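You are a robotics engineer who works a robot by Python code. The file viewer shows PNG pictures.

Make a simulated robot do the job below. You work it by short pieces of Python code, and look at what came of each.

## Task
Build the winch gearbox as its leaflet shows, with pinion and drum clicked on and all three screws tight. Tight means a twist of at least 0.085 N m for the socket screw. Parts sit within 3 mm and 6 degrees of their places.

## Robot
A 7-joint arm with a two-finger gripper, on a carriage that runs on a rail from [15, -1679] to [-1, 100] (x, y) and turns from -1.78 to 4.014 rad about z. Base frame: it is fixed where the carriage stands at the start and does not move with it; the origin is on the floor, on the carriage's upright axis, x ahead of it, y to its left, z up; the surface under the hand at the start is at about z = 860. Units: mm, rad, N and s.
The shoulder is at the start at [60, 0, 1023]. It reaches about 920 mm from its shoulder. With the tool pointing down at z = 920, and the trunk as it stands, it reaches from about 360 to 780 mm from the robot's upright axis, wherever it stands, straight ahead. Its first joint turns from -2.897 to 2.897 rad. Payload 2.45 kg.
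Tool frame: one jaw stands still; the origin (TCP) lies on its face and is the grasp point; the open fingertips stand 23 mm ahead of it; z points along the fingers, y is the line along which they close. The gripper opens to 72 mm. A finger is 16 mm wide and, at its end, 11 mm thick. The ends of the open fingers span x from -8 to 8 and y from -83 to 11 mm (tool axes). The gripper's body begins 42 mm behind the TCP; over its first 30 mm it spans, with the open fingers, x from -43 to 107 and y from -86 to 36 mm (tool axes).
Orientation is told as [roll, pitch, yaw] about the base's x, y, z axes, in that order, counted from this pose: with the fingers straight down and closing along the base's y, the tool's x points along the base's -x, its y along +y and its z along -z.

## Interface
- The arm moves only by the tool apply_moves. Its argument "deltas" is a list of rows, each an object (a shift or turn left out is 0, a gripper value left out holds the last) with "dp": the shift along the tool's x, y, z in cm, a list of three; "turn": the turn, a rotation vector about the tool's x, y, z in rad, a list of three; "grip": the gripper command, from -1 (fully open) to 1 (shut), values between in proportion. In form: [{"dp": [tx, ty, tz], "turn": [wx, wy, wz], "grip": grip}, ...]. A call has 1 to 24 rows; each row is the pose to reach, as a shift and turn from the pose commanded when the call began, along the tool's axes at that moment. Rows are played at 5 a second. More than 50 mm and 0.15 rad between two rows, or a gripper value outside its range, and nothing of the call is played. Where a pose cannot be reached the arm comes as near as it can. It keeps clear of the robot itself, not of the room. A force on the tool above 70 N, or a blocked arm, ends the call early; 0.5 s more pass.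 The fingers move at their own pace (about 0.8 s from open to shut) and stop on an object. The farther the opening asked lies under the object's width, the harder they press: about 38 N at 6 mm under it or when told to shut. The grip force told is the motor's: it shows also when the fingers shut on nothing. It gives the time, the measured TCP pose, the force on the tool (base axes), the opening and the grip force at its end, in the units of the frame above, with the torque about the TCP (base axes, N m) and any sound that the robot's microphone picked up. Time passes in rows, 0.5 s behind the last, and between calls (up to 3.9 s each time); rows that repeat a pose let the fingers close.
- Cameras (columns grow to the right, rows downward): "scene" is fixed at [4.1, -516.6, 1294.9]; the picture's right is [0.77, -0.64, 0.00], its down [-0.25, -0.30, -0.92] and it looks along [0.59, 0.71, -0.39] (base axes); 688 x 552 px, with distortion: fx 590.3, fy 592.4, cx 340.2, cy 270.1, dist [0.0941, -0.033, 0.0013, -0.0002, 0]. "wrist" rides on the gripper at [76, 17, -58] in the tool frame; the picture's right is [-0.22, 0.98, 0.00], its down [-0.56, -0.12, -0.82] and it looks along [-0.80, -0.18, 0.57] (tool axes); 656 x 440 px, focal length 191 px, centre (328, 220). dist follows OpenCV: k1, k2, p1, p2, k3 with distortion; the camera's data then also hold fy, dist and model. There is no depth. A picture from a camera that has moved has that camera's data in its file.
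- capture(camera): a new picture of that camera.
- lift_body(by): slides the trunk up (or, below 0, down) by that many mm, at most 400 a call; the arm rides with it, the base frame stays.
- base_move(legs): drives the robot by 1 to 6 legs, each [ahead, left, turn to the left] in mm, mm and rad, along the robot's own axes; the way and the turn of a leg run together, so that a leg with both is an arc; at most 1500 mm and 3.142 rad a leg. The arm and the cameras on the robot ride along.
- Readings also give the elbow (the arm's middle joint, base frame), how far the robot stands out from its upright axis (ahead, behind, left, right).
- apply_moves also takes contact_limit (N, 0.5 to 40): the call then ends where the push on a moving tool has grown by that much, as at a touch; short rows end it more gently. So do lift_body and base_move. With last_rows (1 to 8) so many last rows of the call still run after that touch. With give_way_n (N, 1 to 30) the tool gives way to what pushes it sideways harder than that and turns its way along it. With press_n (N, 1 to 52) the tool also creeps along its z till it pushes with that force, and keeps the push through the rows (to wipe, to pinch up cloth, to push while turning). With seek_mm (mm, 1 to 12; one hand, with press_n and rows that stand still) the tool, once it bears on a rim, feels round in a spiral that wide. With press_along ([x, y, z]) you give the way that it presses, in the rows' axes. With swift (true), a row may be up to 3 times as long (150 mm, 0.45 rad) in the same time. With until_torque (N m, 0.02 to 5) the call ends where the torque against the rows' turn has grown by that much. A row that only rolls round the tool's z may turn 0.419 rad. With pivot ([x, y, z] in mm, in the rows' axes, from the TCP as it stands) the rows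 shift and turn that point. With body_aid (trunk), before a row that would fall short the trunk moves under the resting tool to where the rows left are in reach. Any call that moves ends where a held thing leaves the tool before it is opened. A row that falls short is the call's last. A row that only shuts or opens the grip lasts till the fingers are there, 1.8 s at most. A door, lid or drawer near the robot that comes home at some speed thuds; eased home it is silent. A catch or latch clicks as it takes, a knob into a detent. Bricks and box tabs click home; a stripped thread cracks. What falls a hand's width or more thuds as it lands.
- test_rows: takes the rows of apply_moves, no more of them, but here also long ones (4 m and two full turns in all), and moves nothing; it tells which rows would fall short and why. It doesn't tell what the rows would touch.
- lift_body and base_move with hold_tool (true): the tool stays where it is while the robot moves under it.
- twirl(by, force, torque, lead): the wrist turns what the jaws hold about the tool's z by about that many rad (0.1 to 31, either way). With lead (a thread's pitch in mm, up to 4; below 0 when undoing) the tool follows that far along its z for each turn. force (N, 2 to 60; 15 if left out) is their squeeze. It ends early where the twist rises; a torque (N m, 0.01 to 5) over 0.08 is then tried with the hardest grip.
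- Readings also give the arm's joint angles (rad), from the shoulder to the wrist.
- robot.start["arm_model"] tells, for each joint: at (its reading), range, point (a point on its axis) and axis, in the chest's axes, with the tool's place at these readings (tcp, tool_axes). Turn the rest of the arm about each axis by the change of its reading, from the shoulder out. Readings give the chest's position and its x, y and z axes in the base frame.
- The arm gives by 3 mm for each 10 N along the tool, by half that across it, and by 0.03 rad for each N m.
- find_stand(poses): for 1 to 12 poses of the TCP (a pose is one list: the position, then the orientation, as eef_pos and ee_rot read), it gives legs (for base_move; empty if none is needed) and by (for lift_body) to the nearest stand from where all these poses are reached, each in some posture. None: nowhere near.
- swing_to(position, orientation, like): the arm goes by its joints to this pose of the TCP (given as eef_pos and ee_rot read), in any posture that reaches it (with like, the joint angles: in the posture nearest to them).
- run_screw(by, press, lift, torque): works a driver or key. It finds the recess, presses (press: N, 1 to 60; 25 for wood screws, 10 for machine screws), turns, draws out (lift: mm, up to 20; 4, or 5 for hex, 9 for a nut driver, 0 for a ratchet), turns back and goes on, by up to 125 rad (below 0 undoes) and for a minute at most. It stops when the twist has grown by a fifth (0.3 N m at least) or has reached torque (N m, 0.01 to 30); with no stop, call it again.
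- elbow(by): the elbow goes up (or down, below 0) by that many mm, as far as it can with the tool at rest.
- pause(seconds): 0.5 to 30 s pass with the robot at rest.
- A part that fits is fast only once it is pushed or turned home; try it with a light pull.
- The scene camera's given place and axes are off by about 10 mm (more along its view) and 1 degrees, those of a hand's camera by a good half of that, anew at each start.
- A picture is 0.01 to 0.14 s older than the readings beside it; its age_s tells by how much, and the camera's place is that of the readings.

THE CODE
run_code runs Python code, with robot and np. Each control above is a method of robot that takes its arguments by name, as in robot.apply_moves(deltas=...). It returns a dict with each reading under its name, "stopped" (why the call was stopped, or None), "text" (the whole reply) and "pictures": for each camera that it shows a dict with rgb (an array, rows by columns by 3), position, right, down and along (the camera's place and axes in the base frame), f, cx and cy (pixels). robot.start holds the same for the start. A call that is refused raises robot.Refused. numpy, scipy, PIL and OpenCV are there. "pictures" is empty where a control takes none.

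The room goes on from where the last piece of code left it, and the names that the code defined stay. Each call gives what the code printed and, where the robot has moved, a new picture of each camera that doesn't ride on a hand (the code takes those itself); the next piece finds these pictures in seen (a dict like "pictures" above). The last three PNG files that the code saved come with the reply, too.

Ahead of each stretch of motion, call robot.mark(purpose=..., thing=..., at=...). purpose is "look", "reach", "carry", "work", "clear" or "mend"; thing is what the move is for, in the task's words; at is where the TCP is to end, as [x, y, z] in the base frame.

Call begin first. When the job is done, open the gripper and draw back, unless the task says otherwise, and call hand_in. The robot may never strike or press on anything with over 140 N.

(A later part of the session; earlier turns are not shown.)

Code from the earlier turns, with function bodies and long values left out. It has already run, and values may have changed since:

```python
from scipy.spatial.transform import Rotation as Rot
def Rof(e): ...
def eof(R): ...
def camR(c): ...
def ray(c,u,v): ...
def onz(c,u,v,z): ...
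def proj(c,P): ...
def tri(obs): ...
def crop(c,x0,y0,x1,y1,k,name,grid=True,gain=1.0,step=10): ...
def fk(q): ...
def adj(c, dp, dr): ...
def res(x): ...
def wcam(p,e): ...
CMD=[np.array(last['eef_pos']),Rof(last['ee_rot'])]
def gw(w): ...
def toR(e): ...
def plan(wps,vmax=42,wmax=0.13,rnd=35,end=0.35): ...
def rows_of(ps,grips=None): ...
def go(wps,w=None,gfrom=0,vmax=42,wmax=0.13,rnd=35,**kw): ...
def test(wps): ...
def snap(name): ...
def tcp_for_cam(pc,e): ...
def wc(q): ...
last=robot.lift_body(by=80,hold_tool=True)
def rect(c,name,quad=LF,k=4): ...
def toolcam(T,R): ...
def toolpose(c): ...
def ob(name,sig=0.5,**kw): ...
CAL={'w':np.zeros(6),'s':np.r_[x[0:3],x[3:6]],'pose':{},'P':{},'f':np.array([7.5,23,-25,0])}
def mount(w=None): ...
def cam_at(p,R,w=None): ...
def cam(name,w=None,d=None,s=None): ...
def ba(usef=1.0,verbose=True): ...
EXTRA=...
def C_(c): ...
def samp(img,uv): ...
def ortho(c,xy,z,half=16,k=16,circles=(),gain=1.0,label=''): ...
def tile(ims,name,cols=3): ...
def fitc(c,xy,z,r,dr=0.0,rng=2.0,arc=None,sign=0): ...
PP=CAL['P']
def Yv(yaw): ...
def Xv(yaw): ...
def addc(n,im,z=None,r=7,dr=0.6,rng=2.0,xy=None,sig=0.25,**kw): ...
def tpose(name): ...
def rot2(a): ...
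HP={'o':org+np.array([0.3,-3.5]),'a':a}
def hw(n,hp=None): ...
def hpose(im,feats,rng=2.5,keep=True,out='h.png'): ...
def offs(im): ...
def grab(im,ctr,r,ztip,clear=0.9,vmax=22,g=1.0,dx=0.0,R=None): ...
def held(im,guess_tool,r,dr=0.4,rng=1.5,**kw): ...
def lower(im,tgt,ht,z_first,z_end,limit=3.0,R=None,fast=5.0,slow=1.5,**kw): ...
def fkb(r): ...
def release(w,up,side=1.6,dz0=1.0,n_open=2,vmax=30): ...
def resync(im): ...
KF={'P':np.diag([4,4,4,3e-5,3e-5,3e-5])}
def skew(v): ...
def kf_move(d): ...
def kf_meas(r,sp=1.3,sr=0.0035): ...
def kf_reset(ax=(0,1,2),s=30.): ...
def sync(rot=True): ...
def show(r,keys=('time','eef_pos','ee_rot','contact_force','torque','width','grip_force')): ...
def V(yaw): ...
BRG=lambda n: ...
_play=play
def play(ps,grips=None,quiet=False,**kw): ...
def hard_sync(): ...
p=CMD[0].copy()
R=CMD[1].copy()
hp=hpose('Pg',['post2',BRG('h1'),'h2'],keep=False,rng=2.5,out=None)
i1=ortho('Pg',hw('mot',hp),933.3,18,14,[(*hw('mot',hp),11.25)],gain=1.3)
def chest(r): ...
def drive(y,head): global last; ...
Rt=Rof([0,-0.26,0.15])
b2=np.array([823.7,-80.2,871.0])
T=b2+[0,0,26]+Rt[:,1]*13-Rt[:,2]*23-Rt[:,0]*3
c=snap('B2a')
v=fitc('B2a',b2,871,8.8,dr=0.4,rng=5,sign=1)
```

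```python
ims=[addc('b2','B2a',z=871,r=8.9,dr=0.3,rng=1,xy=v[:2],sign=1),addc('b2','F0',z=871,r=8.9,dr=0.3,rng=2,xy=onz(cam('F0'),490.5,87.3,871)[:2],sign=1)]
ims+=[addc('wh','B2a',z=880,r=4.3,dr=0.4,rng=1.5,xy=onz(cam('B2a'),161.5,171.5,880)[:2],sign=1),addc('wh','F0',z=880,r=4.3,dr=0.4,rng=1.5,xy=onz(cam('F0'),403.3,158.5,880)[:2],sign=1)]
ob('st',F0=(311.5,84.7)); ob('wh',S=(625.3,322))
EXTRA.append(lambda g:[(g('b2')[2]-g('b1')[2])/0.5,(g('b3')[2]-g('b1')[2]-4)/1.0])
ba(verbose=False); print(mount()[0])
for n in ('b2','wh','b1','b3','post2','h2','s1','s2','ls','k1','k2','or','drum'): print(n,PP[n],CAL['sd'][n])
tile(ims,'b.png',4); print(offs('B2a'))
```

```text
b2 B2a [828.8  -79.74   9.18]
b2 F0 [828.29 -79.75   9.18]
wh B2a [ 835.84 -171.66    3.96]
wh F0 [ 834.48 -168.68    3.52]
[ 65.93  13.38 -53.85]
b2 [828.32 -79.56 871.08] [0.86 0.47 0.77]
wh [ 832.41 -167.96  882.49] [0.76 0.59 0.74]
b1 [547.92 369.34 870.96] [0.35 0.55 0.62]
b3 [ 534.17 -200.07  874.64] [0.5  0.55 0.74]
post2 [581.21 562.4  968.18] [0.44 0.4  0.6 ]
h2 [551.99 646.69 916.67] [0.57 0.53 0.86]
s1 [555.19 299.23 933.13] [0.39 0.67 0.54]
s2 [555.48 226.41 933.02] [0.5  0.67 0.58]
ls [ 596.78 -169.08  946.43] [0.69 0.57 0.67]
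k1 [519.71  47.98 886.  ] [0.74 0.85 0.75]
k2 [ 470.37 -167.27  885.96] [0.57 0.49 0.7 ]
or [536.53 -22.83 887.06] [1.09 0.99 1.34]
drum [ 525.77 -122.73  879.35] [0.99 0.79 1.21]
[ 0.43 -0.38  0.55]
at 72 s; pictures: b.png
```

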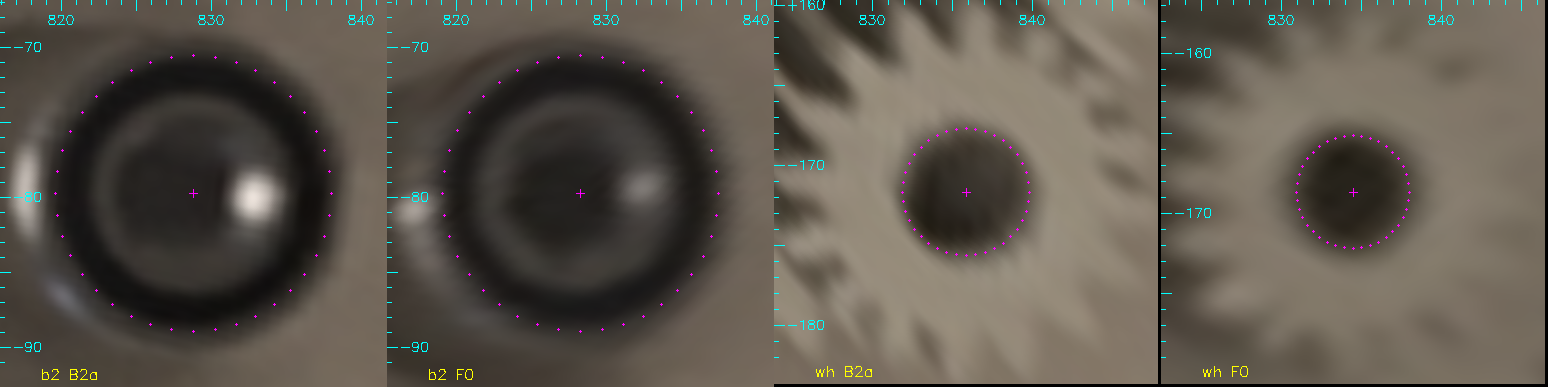

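```python
grab('B2a',PP['b2'],11,866.8,clear=1.5,R=Rt,dx=-2.5)
assert 19<last['width']<23
snap('B2b'); p,R=tpose('B2b'); g=R.T@(np.r_[PP['b2'][:2]+R[:2,1]*1.5,871]-p)
ht,v,z=held('B2b',g,8.9,dr=0.3,rng=2.5,sign=1); print(offs('B2b'))
tile([ortho('B2b',v,z,20,16,[v,(v[0],v[1],11,861)],gain=1.2)],'b.png')
```

```text
time=73.2  eef_pos=[823.0, -69.3, 889.3]  ee_rot=[0.003, -0.262, 0.15]  contact_force=[0.5, 0.3, -1.0]  torque=[0.01, 0.01, -0.02]  width=20.5  grip_force=37.6 | stopped: None
   > mean force: [0.14, -0.37, 0.48]
   aim [822.75 -68.53 889.12] meas-aim [ 0.25 -0.77  0.18] cmd [822.83 -68.72 889.2 ] rot mrad [   0.42 -260.33]
held B2b tool [  0.59 -10.47  18.83] r 9.14
[-0.1  -0.18  0.16]
at 73 s; pictures: scene, b.png
```

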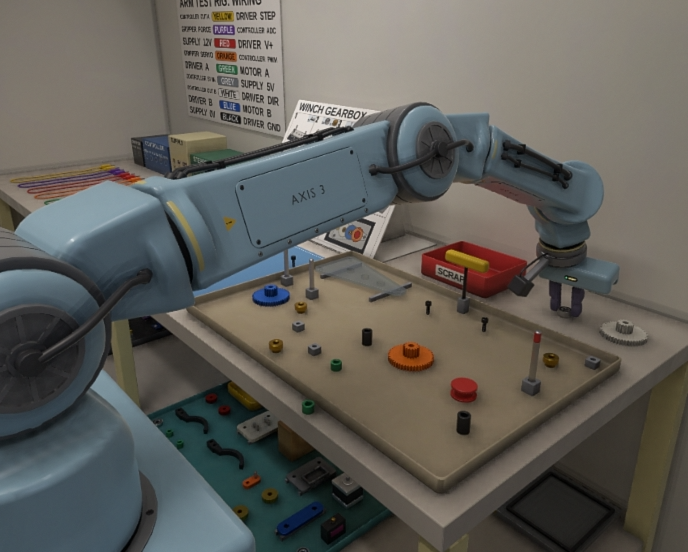

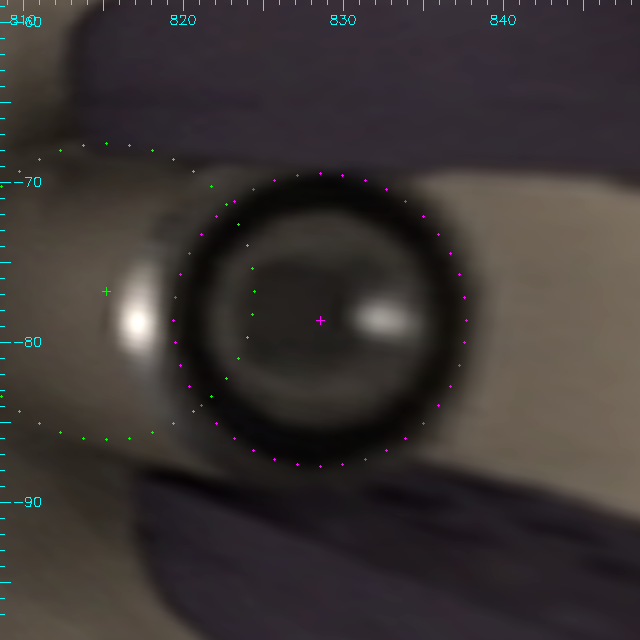

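```python
def pre_drive(p,R,y=100,head=0.8):
    c0,h0=chest(last); Rz=Rot.from_rotvec([0,0,h0-head]).as_matrix(); c1=np.array([-1+(100-y)*16/1779,y-1,c0[2]]); return c0+Rz@(np.array(p)-c1),Rz@R
Rp=Rof([0,-0.26,0.494]); t=np.r_[hw('h2'),916.4+10+4]-Rp@ht; print(t)
robot.mark(purpose='carry',thing='bearing',at=[t[0],t[1],t[2]-6.3])
pp,RR=pre_drive([t[0],t[1],1022],Rp); p=CMD[0].copy(); print(pp)
go([(p+[-6,-6,60],Rt),(pp,RR)],vmax=40)
drive(101,0.8)
go([(t+[0,0,40],Rp),(t,Rp)],vmax=25)
c=snap('B2c'); crop(c,0,0,656,440,2,'a.png',step=20)
ht2,v,z=held('B2c',ht,8.9,dr=0.3,sign=1)
hp=hpose('B2c',[BRG('h1'),BRG('h3'),'post2','post1'],keep=False,rng=3.5); print(hw('h2',hp)-v[:2],z-10-916.4-hp['dz'],offs('B2c'))
```

```text
[525.68 614.19 948.75]
[ 737.76 -103.54 1022.  ]
time=75.1  eef_pos=[737.0, -103.0, 1022.7]  ee_rot=[0.002, -0.263, -0.293]  contact_force=[0.4, -0.1, -0.5]  torque=[-0.05, 0.0, -0.03]  width=20.5  grip_force=37.7 | stopped: None
   aim [ 737.76 -103.54 1022.  ] meas-aim [-0.76  0.54  0.7 ] cmd [ 737.56 -103.44 1022.14] rot mrad [   0.25 -260.44]
time=77.7  eef_pos=[518.9, 617.5, 1021.1]  ee_rot=[0.004, -0.264, 0.508]  contact_force=[0.9, 0.3, -0.3]  torque=[0.03, 0.01, 0.0]  width=20.5  grip_force=37.8 | stopped: None
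   base [   0.6   96.6 1103.1] 0.8112112021129407
time=79.2  eef_pos=[524.6, 613.9, 948.3]  ee_rot=[0.001, -0.263, 0.5]  contact_force=[-0.4, 0.2, -0.1]  torque=[-0.05, 0.0, 0.0]  width=20.5  grip_force=37.9 | stopped: None
   aim [525.68 614.19 948.75] meas-aim [-1.08 -0.29 -0.45] cmd [525.29 614.09 948.61] rot mrad [   0.16 -260.42]
held B2c tool [  0.45 -10.45  18.87] r 9.16
housing [533.82 606.68] a 2.0334 dz -0.27 change [-0.58 -0.32] -0.0296 res [ 0.8  -0.73  2.9   1.29 -0.83 -1.12 -2.87  0.56]
[ 0.93 -1.12] 3.793678937796246 [-1.34  0.71 -0.35]
at 79 s; pictures: scene, a.png, h.png
```

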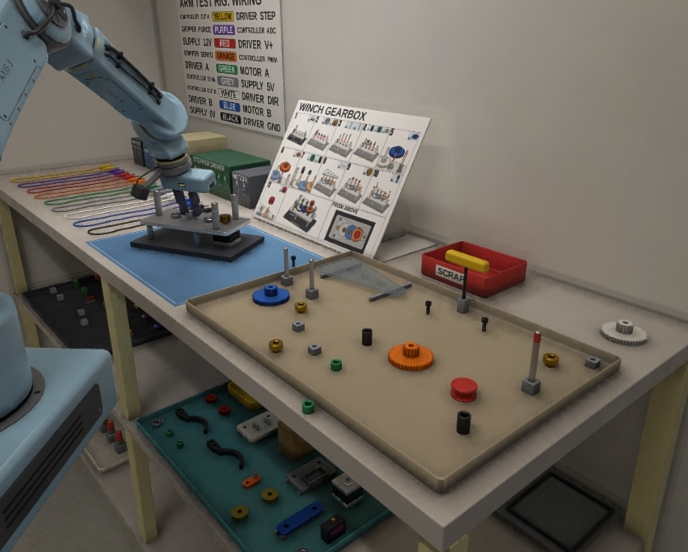

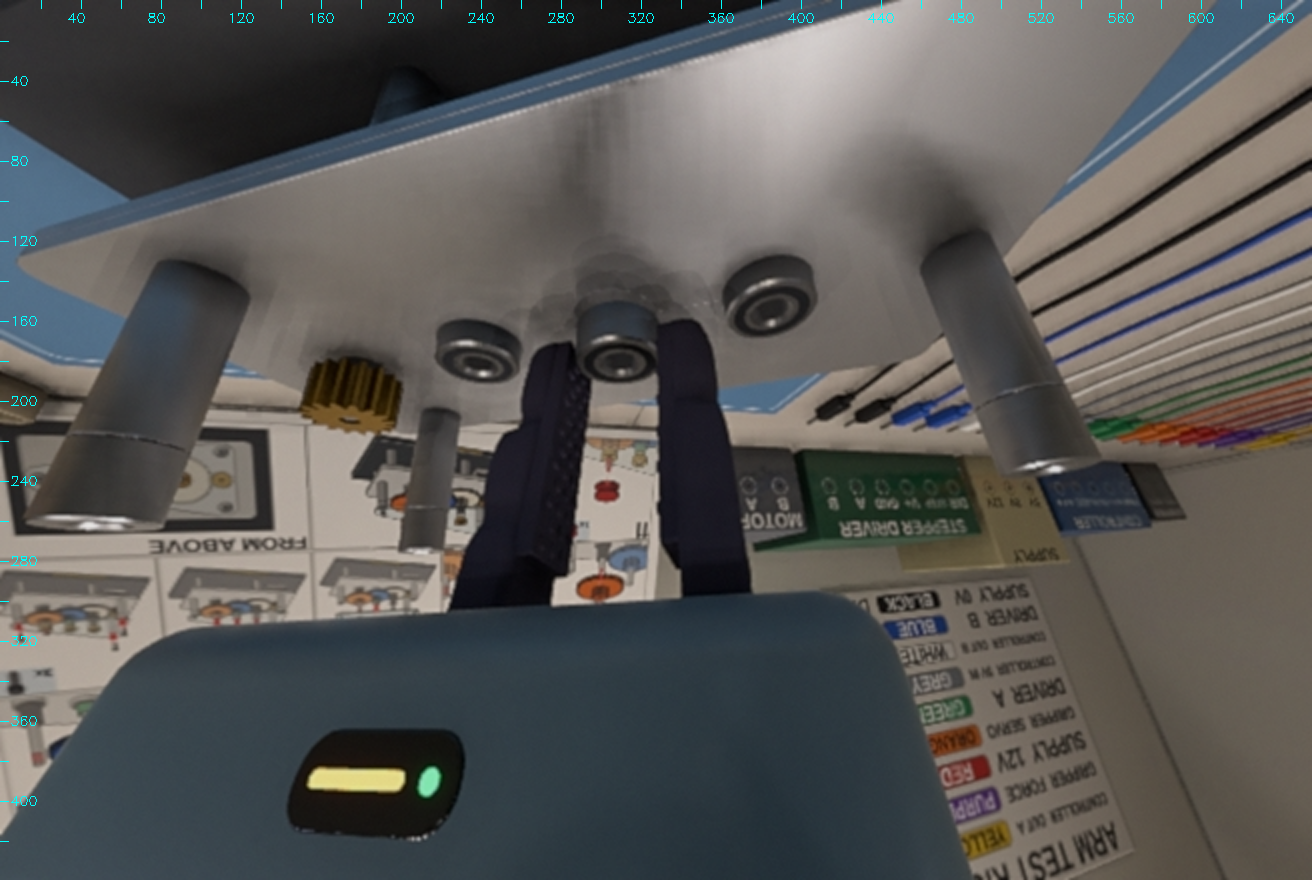

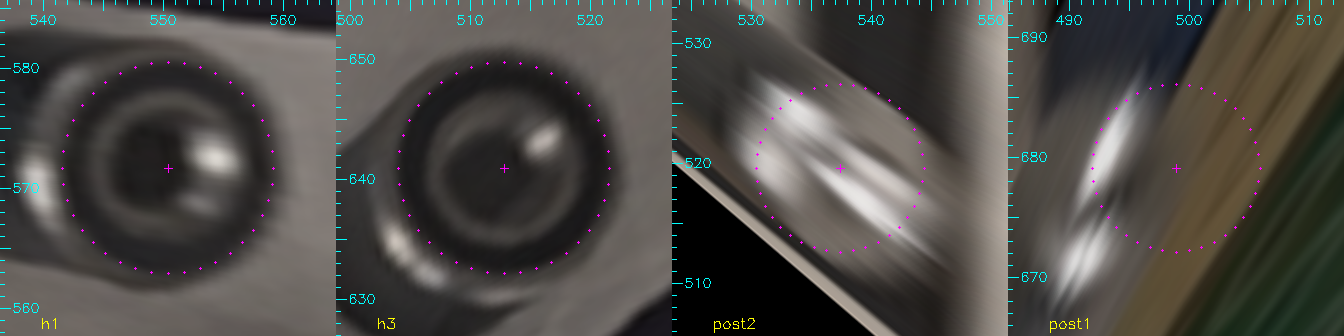

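```python
hp=hpose('B2c',[('h1',924,9.1,{'sign':1}),('h3',924,9.1,{'sign':1})],keep=False,rng=3.5); d=hw('h2',hp)-v[:2]; gap=z-10-916.4-hp['dz']; print(d,gap)
tile([ortho('B2c',hw('h2',hp),916.4+hp['dz'],18,20,[(*hw('h2',hp),11.45),(v[0],v[1],11,z-10)],gain=1.6)],'b.png')
```

```text
housing [532.74 606.56] a 2.0697 dz -0.74 change [-1.66 -0.44] 0.0067 res [ 0.02 -0.06 -0.02  0.06]
[-0.15 -1.24] 4.258214824195826
at 79 s; pictures: h.png, b.png
```

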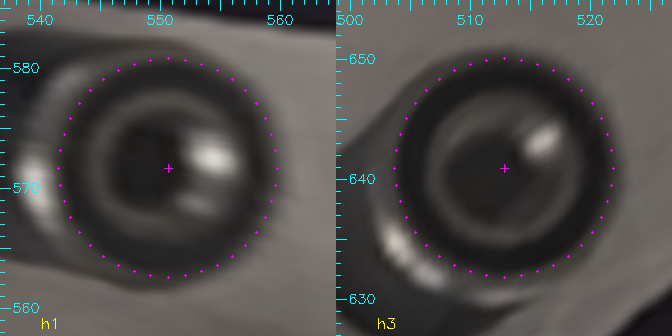

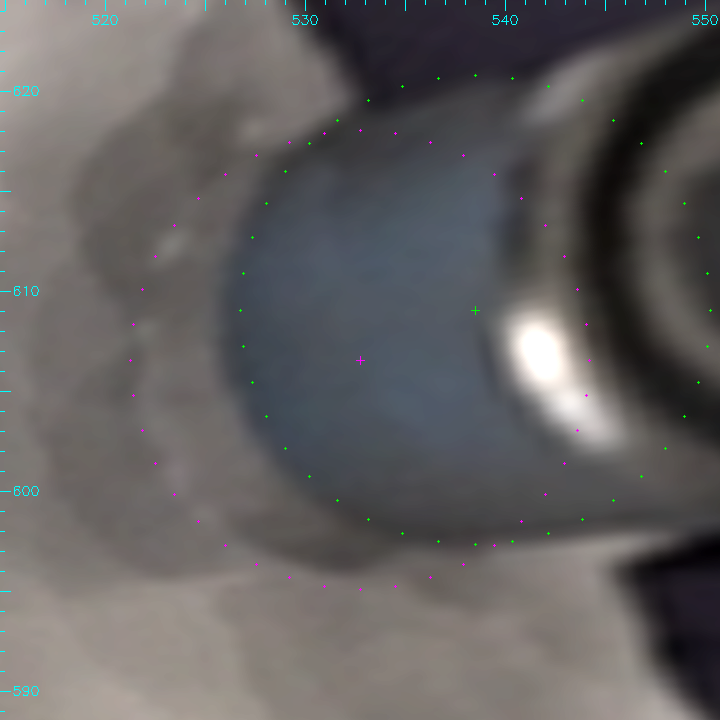

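```python
T=CMD[0]+[0.0,-0.9,-2.2]
play([(T,Rp)]*2)
def down(): return (CMD[1].T@np.array([0,0,-1.])).tolist()
play([(CMD[0],CMD[1])]*5,press_n=6,press_along=down())
c=snap('B2d'); crop(c,205,110,415,210,6,'a.png',gain=1.6)
ht2,v,z=held('B2d',ht,8.9,dr=0.3,sign=1)
hp=hpose('B2d',[('h1',924,9.1,{'sign':1}),('h3',924,9.1,{'sign':1})],keep=False,rng=3.5,out=None); print(hw('h2',hp)-v[:2],z-924-hp['dz'])
```

```text
time=79.6  eef_pos=[525.6, 613.2, 947.3]  ee_rot=[0.001, -0.263, 0.5]  contact_force=[-0.8, -0.3, -0.4]  torque=[0.0, 0.01, -0.03]  width=20.5  grip_force=38.1 | stopped: None
   aim [525.29 613.19 946.41] meas-aim [0.31 0.01 0.89] cmd [525.39 613.2  946.62] rot mrad [   0.12 -260.4 ]
time=80.9  eef_pos=[526.7, 614.2, 941.2]  ee_rot=[-0.001, -0.268, 0.503]  contact_force=[4.2, 0.7, 1.5]  torque=[0.01, -0.08, 0.02]  width=20.5  grip_force=37.8 | stopped: None
   > mean force: [1.97, 0.53, 1.62]
   aim [525.39 613.2  946.62] meas-aim [ 1.31  1.   -5.42] cmd [525.39 613.2  940.75] rot mrad [   0.12 -260.4 ]
held B2d tool [  0.46 -10.47  18.87] r 9.18
housing [533.79 607.35] a 2.0696 dz 0.09 change [-0.61  0.35] 0.0066 res [-0.01  0.    0.01 -0.  ]
[-1.45 -0.38] -1.1379343731886964
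at 81 s; pictures: scene, a.png
```

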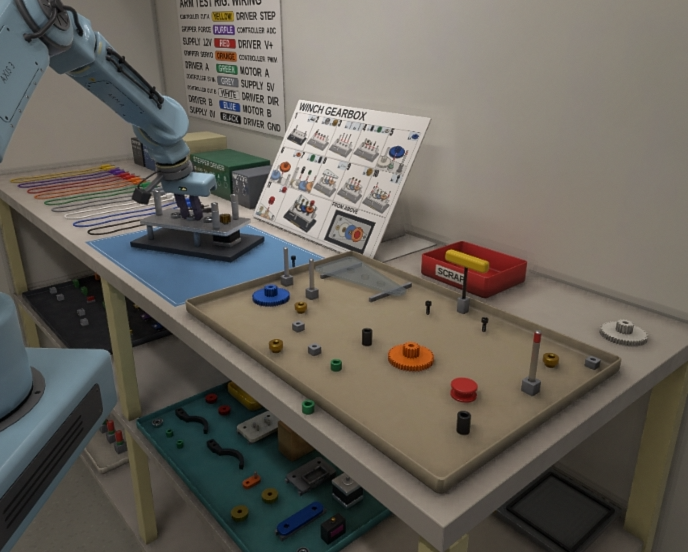

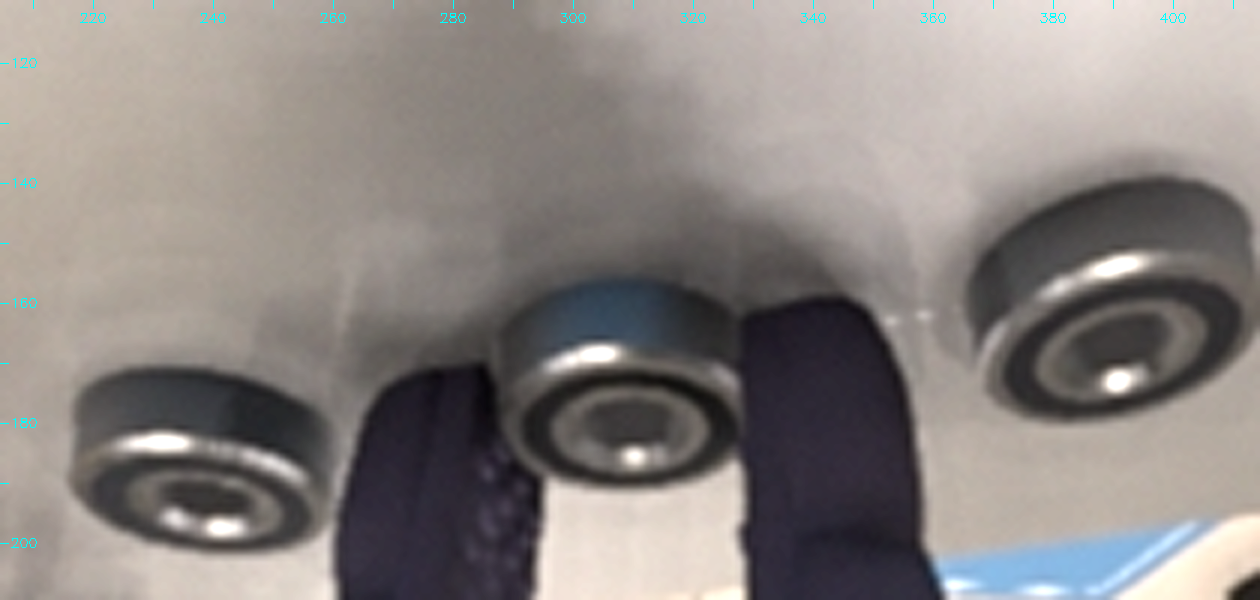

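```python
robot.mark(purpose='clear',thing='bearing',at=[524,616,1005])
release(26,62,side=1.0,dz0=1.5)
c=snap('B2e'); hp=hpose('B2e',[BRG('h1'),BRG('h2'),BRG('h3'),'post2','post1'],keep=False,rng=2.5)
yaw=0.35; T=PP['s1']+Yv(yaw)*6.5; T[2]=968
robot.mark(purpose='reach',thing='short shaft',at=[T[0],T[1],931])
go([([530,560,1018],Rof([0,-0.2,0.48])),([T[0],T[1],1005],V(yaw)),(T,V(yaw))],w=20,vmax=45)
c=snap('S1a'); crop(c,0,0,656,440,2,'a.png',step=20)
tile([ortho('S1a',PP['s1'],933.1,12,20,[(*PP['s1'][:2],2.5),(*PP['s1'][:2],4,931.5)]),ortho('S1a',PP['s1'],879,16,15,[(*PP['s1'][:2],4)]),ortho('S1a',PP['s2'],879,16,15,[(*PP['s2'][:2],4)])],'b.png')
```

```text
time=82.7  eef_pos=[523.8, 615.6, 1004.5]  ee_rot=[-0.003, -0.259, 0.493]  contact_force=[-0.3, -0.2, -0.1]  torque=[0.01, 0.01, 0.01]  width=25.1  grip_force=0.1 | stopped: None
   aim [ 524.91  614.08 1004.25] meas-aim [-1.11  1.52  0.25] cmd [ 524.65  614.45 1004.43] rot mrad [  -0.29 -260.24]
housing [532.85 607.3 ] a 2.0645 dz -0.32 change [-1.55  0.3 ] 0.0015 res [-0.22 -0.15  0.33  0.2   0.06 -0.03 -0.   -0.03 -0.17 -0.  ]
time=85.2  eef_pos=[552.6, 305.8, 966.5]  ee_rot=[-0.001, 0.002, 0.351]  contact_force=[0.3, -0.7, -0.4]  torque=[-0.03, 0.01, 0.0]  width=20.0  grip_force=0.0 | stopped: None
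   aim [552.96 305.34 968.  ] meas-aim [-0.36  0.46 -1.5 ] cmd [552.9  305.43 967.36] rot mrad [0.1  0.16]
at 85 s; pictures: scene, h.png, a.png, b.png
```

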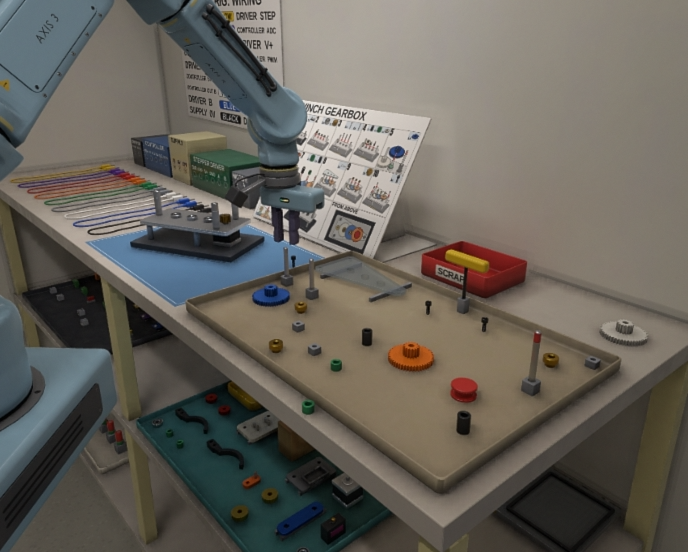

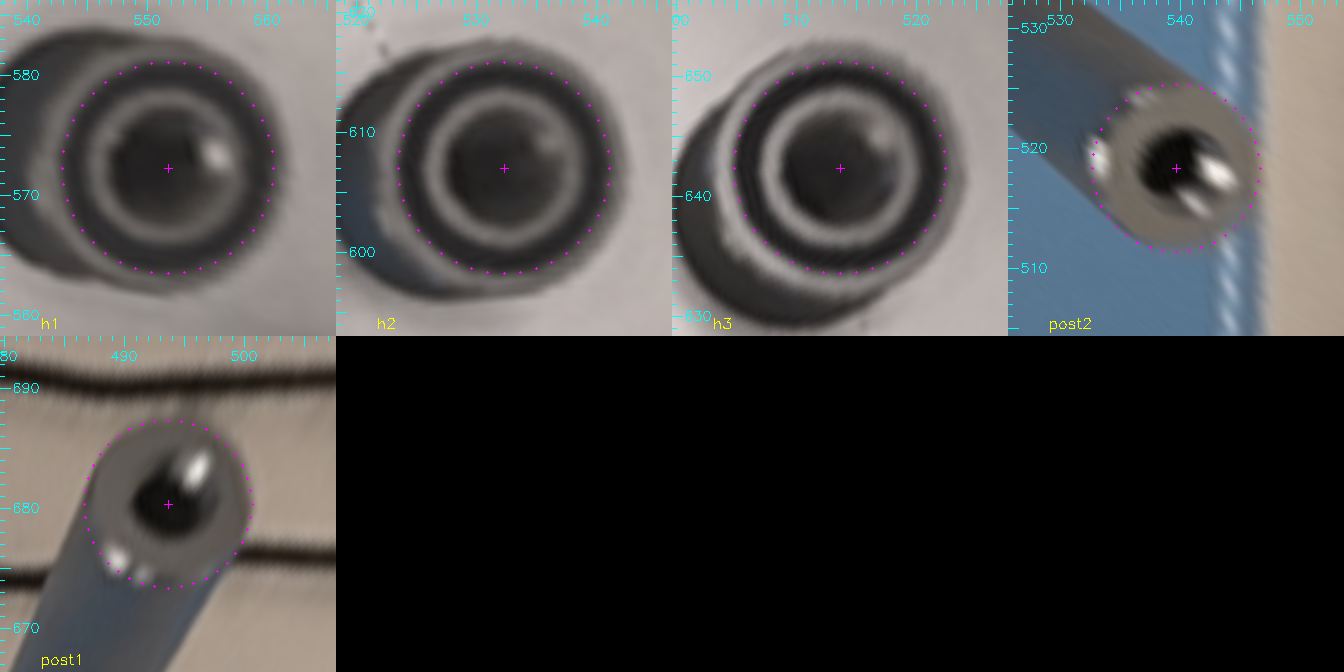

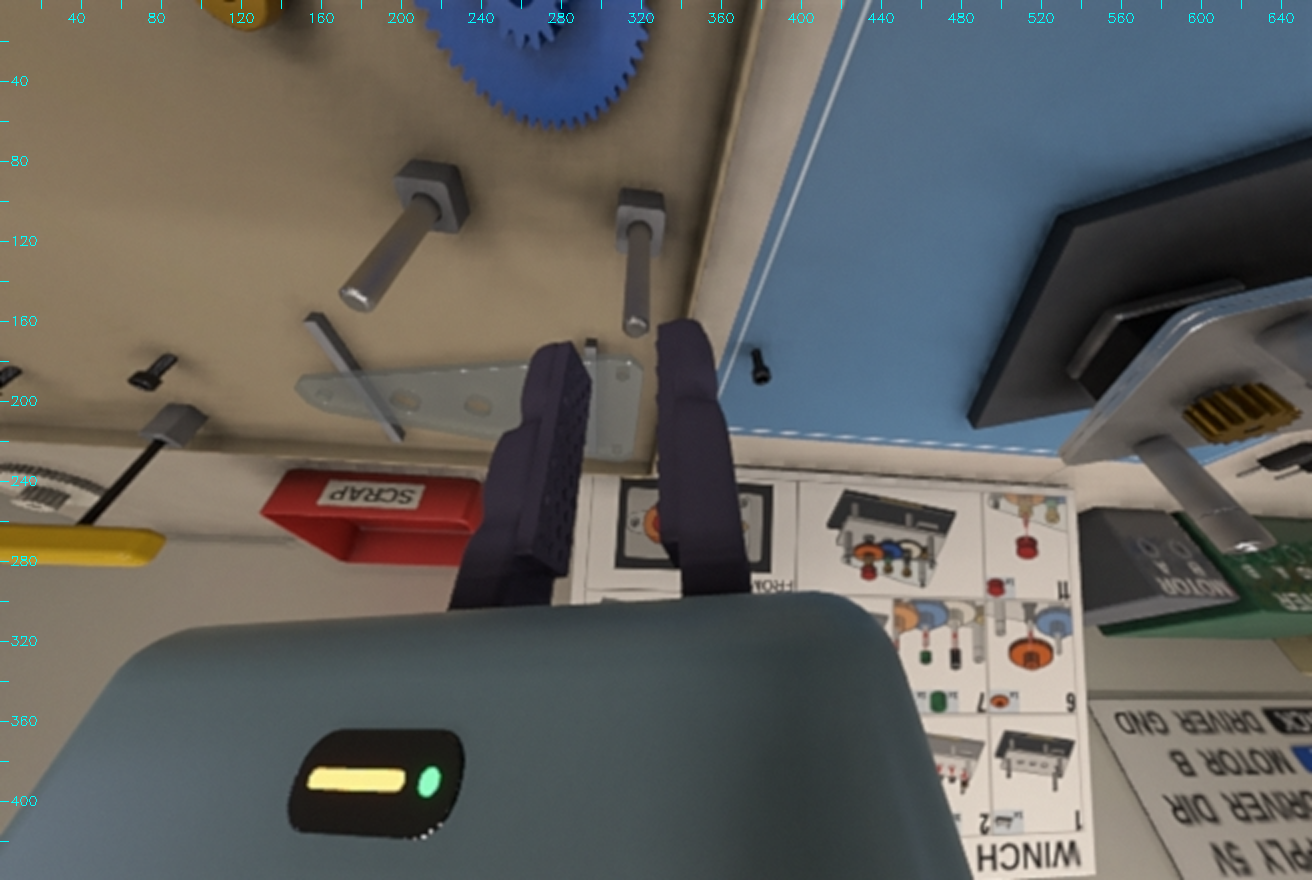

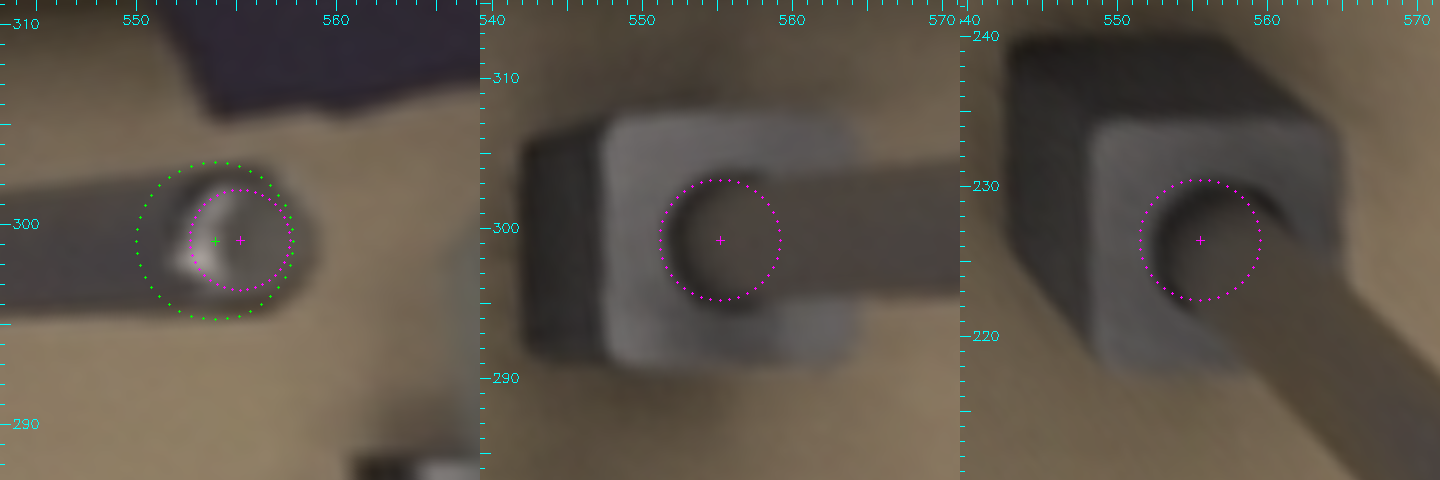

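```python
HP.update(o=np.array([533.8,607.0]),a=2.066)
grab('S1a',(556.0,299.1),4,908,clear=1.0,R=V(yaw))
assert 5<last['width']<9
snap('S1b'); p,R=tpose('S1b'); print(p,offs('S1b'))
g=p+R@[0,-3.8,0]
i1=ortho('S1b',g,879,14,14,[(*g[:2],4)],gain=1.3); i2=ortho('S1b',g,933.1,14,14,[(*g[:2],2.5),(*g[:2],4,931.6)],gain=1.5)
zb=p[2]-865; print('tip z tool',zb)
yaw=0.494; t=np.r_[hw('h1'),0]-V(yaw)@[0,-3.8,0]; t[2]=924+zb+6
robot.mark(purpose='carry',thing='short shaft',at=[t[0],t[1],914+zb])
p=CMD[0].copy()
go([(p+[0,0,30],V(0.35)),(p+[0,25,118],V(0.38)),([t[0],t[1],1050],V(yaw)),(t,V(yaw))],vmax=36,rnd=22)
c=snap('S1c'); crop(c,0,0,656,440,2,'a.png',step=20)
hp=hpose('S1c',[BRG('h1'),BRG('h2'),BRG('h3'),'post2','post1'],keep=False,rng=2.5,out=None)
p,R=tpose('S1c'); g=p+R@[0,-3.8,zb]; print(g,hw('h1',hp))
tile([i1,i2,ortho('S1c',g,g[2]+1.5,14,14,[(*g[:2],4),(*hw('h1',hp),8.8,924+hp['dz'])],gain=1.5)],'b.png')
```

```text
time=87.3  eef_pos=[555.2, 302.4, 930.8]  ee_rot=[-0.003, 0.002, 0.351]  contact_force=[0.7, -0.4, 0.4]  torque=[-0.04, 0.01, 0.02]  width=8.0  grip_force=38.5 | stopped: None
   > mean force: [0.39, -0.76, 0.18]
   aim [554.84 302.97 931.43] meas-aim [ 0.36 -0.57 -0.63] cmd [554.93 302.86 931.27] rot mrad [-0.24  0.17]
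[554.92 302.1  930.58] [-0.   -0.76 -0.7 ]
tip z tool 65.57689076472604
time=90.7  eef_pos=[549.1, 576.5, 994.9]  ee_rot=[-0.002, 0.0, 0.492]  contact_force=[-0.5, -0.1, -0.1]  torque=[-0.01, 0.01, -0.01]  width=8.0  grip_force=37.9 | stopped: None
   aim [551.01 575.15 995.58] meas-aim [-1.91  1.35 -0.68] cmd [550.71 575.36 995.39] rot mrad [-0.24  0.  ]
housing [533.32 607.25] a 2.0675 dz 0.81 change [-0.48  0.25] 0.0015 res [-0.09 -0.06  0.35  0.31  0.01  0.05 -0.12 -0.12 -0.14 -0.18]
[551.24 572.87 929.8 ] [552.38 572.08]
at 91 s; pictures: scene, a.png, b.png
```

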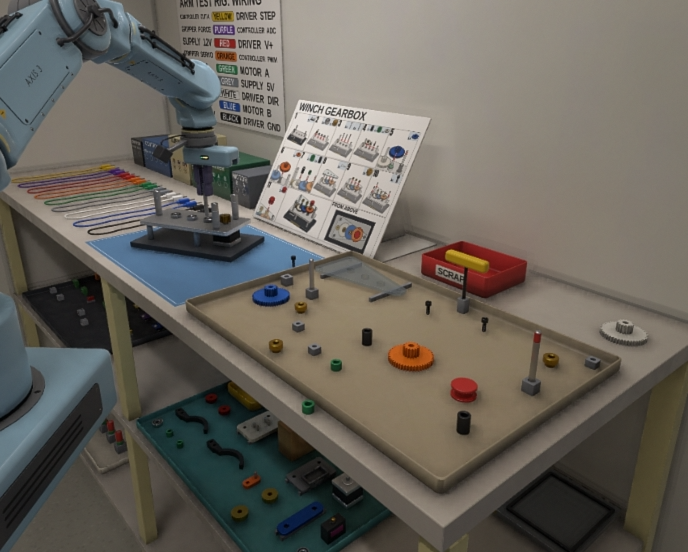

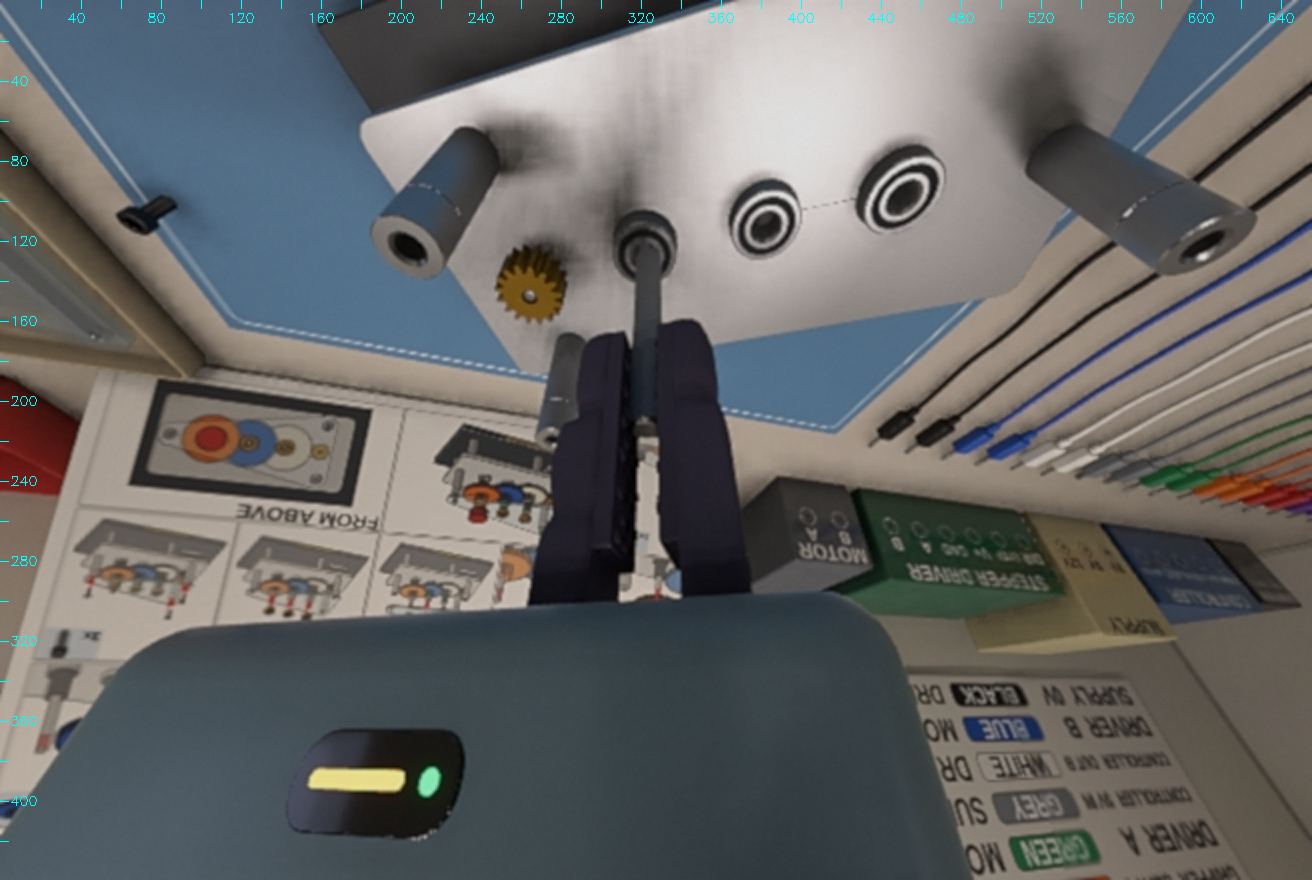

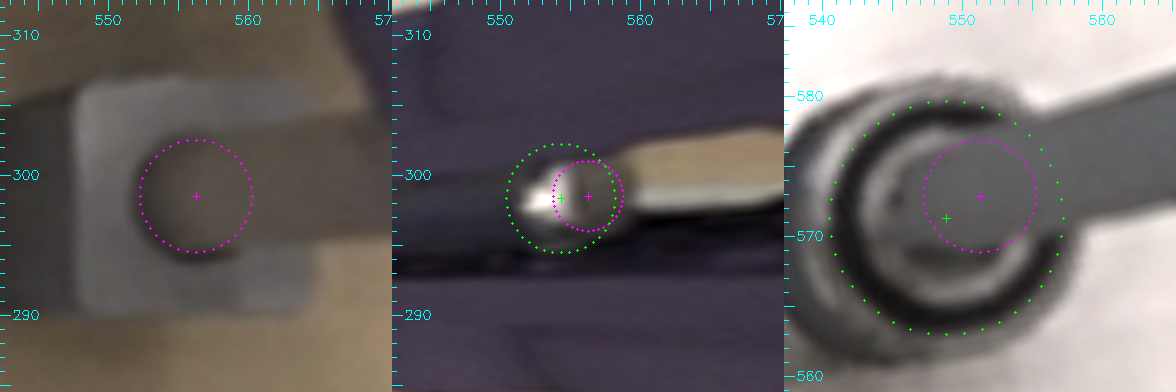

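```python
def descend(d,dist,R,step=3.0,limit=4.0,tail=3.0,**kw):
    p=CMD[0].copy(); n=max(1,int(np.ceil((dist-tail)/step))); zs=list(np.linspace(0,dist-tail,n+1)[1:])+list(np.linspace(dist-tail,dist,3)[1:])
    zs=[min(0.8,zs[0]/2)]+zs
    return play([(p+[d[0],d[1],-z],R) for z in zs],contact_limit=limit,**kw)
descend((0.5,-0.4),17,V(yaw))
c=snap('S1d'); crop(c,270,110,400,230,7,'a.png',gain=1.3); print(tpose('S1d')[0][2]-zb)
```

```text
time=92.7  eef_pos=[551.8, 576.1, 979.0]  ee_rot=[-0.004, -0.001, 0.492]  contact_force=[1.4, 0.0, 1.6]  torque=[-0.02, -0.08, 0.0]  width=8.0  grip_force=38.2 | stopped: None
   aim [551.21 574.96 978.39] meas-aim [0.59 1.14 0.61] cmd [551.25 575.02 978.42] rot mrad [-0.18 -0.06]
913.1345473572179
at 93 s; pictures: scene, a.png
```

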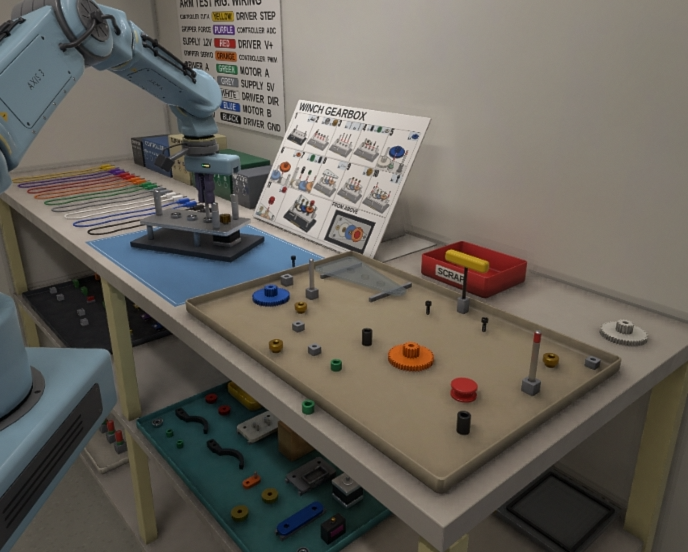

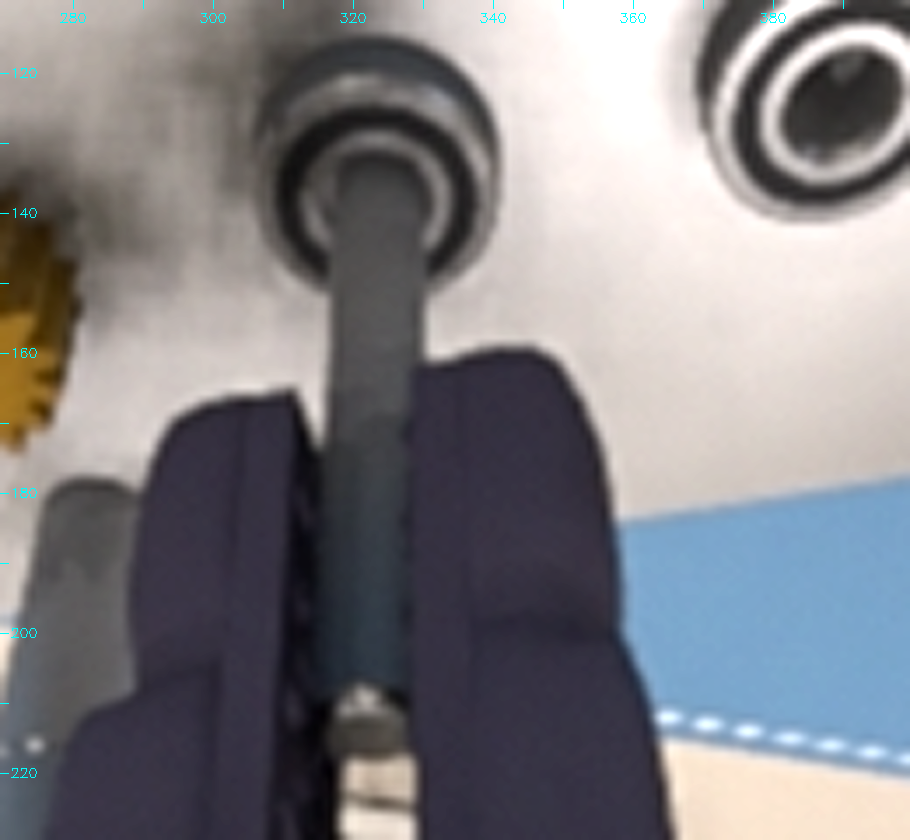

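```python
robot.mark(purpose='clear',thing='short shaft',at=[550,577,1025])
release(20,45,side=2.2,dz0=0.5)
c=snap('S1e'); hp=hpose('S1e',[BRG('h1'),BRG('h2'),BRG('h3'),'post2','post1'],keep=False,rng=2.5,out=None)
i0=ortho('S1e',hw('h1',hp),982+hp['dz'],12,16,[(*hw('h1',hp),2.5),(*hw('h1',hp),4,980.5+hp['dz'])],gain=1.2)
yaw=0.35; s2=np.array([556.3,226.2,0]); T=s2+Yv(yaw)*6; T[2]=968
robot.mark(purpose='reach',thing='short shaft',at=[T[0],T[1],931])
go([([552,500,1025],V(0.46)),([T[0],T[1],1005],V(yaw)),(T,V(yaw))],vmax=45)
c=snap('S2a'); crop(c,0,0,656,440,2,'a.png',step=20)
tile([i0,ortho('S2a',s2,933.1,12,16,[(*s2[:2],2.5),(*s2[:2],4,931.5)],gain=1.4),ortho('S2a',s2,879,12,16,[(*s2[:2],4)],gain=1.4)],'b.png')
```

```text
time=94.1  eef_pos=[550.8, 577.4, 1024.6]  ee_rot=[-0.004, -0.001, 0.492]  contact_force=[-0.3, -0.2, -0.7]  torque=[0.0, -0.01, 0.02]  width=20.4  grip_force=0.0 | stopped: None
   aim [ 550.2   576.96 1023.92] meas-aim [0.6  0.44 0.68] cmd [ 550.29  577.03 1024.04] rot mrad [-0.45 -0.14]
housing [534.05 606.81] a 2.0652 dz -0.30 change [ 0.25 -0.19] -0.0008 res [ 0.23 -0.06  0.15  0.3  -0.06  0.03 -0.22 -0.14 -0.1  -0.13]
time=96.7  eef_pos=[555.5, 232.1, 966.3]  ee_rot=[0.0, 0.001, 0.35]  contact_force=[-0.5, 0.8, -0.9]  torque=[-0.01, -0.01, 0.0]  width=20.4  grip_force=0.0 | stopped: None
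   aim [554.24 231.84 968.  ] meas-aim [ 1.26  0.26 -1.7 ] cmd [554.46 231.88 967.67] rot mrad [0.17 0.01]
at 97 s; pictures: scene, a.png, b.png
```

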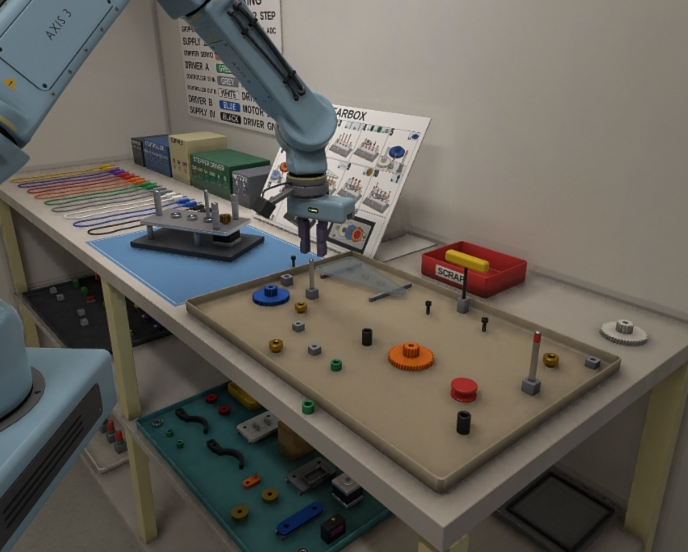

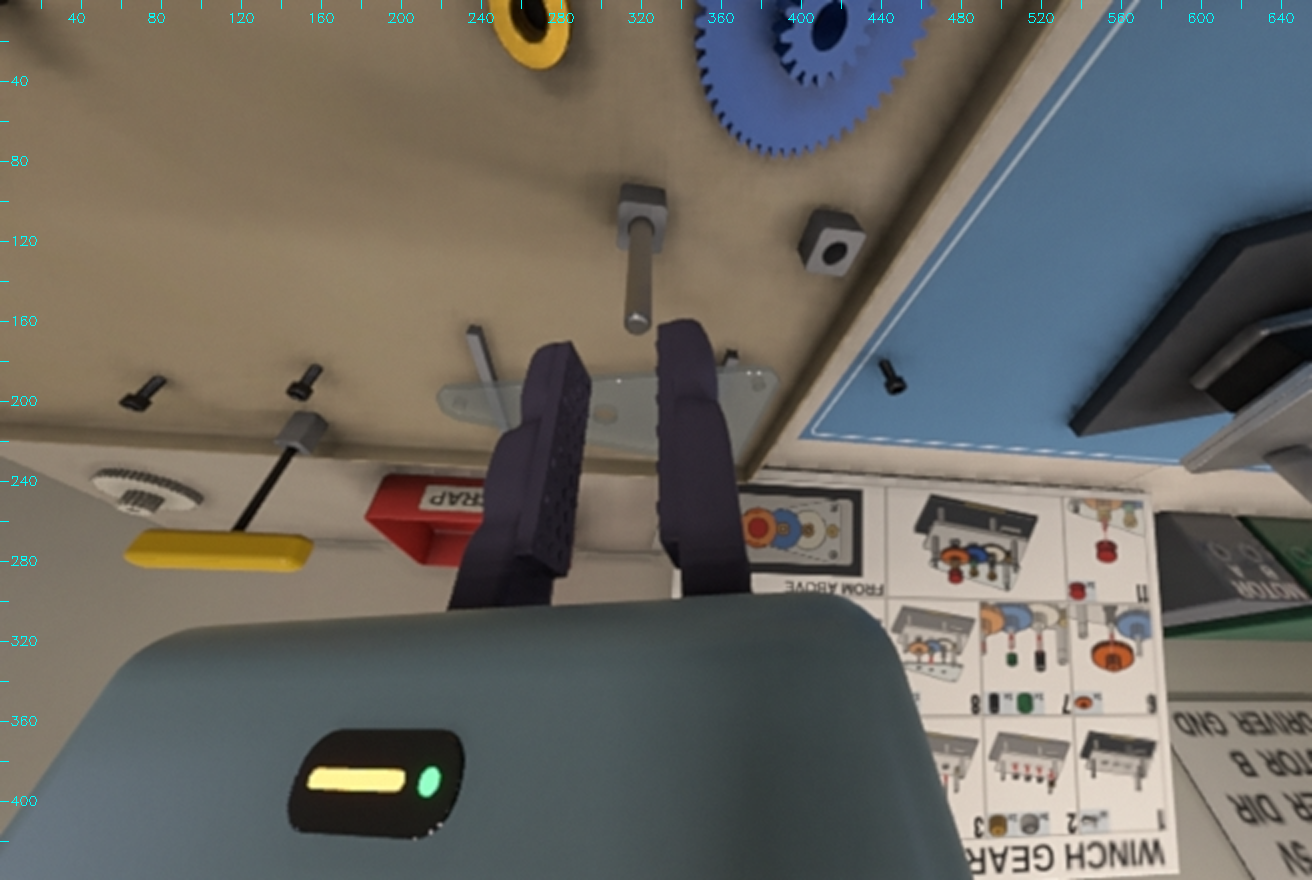

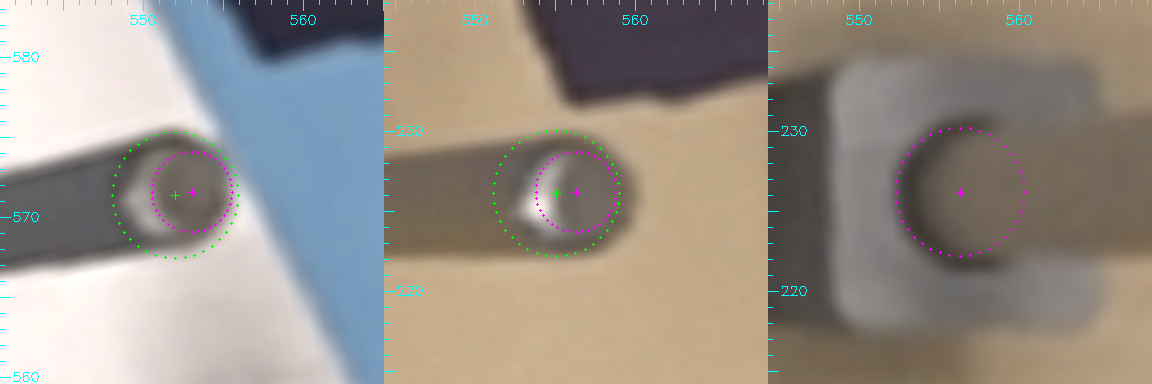

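```python
grab('S2a',(556.9,226.0),4,908,clear=1.0,R=V(yaw))
assert 5<last['width']<9
snap('S2b'); p,R=tpose('S2b'); print(p,offs('S2b'))
g=p+R@[0,-3.9,0]
i1=ortho('S2b',g,879,14,14,[(*g[:2],4)],gain=1.3); i2=ortho('S2b',g,933.1,14,14,[(*g[:2],2.5),(*g[:2],4,931.6)],gain=1.5)
zb=p[2]-865; print('tip z tool',zb)
yaw=0.494; t=np.r_[hw('h2'),0]-V(yaw)@[0,-3.9,0]; t[2]=924+zb+6
robot.mark(purpose='carry',thing='short shaft',at=[t[0],t[1],914+zb])
p=CMD[0].copy()
go([(p+[0,0,32],V(0.35)),(p+[-8,60,125],V(0.38)),([t[0],t[1],1060],V(yaw)),(t,V(yaw))],vmax=40,rnd=22)
c=snap('S2c'); crop(c,0,0,656,440,2,'a.png',step=20)
hp=hpose('S2c',[BRG('h1'),BRG('h2'),BRG('h3'),'post2','post1'],keep=False,rng=2.5,out=None)
p,R=tpose('S2c'); g=p+R@[0,-3.9,zb]; print(g,hw('h2',hp)-g[:2],offs('S2c'))
tile([i1,i2,ortho('S2c',g,g[2]+1.5,14,14,[(*g[:2],4),(*hw('h2',hp),8.8,924+hp['dz'])],gain=1.5)],'b.png')
```

```text
time=98.7  eef_pos=[554.7, 230.5, 931.9]  ee_rot=[-0.004, 0.005, 0.35]  contact_force=[-0.3, -2.8, 0.4]  torque=[-0.13, 0.01, -0.02]  width=7.7  grip_force=38.0 | stopped: None
   > mean force: [0.29, -2.92, 0.38]
   aim [554.85 229.91 932.23] meas-aim [-0.15  0.59 -0.33] cmd [554.83 229.92 932.26] rot mrad [-0.12  0.17]
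[555.6  230.06 931.38] [ 0.76  0.14 -0.87]
tip z tool 66.38077546691386
time=102.2  eef_pos=[532.6, 609.6, 995.2]  ee_rot=[0.002, -0.002, 0.494]  contact_force=[0.0, -0.1, -0.5]  torque=[0.03, 0.03, 0.0]  width=7.7  grip_force=37.7 | stopped: None
   aim [531.95 610.43 996.38] meas-aim [ 0.65 -0.83 -1.18] cmd [532.04 610.32 996.21] rot mrad [ 0.06 -0.1 ]
housing [533.02 606.49] a 2.0622 dz 0.22 change [-0.78 -0.51] -0.0038 res [ 0.27 -0.24  0.21  0.26  0.03  0.08 -0.27  0.   -0.25 -0.1 ]
[534.11 606.7  929.04] [-1.09 -0.21] [ 0.21 -0.36 -0.78]
at 102 s; pictures: scene, a.png, b.png
```

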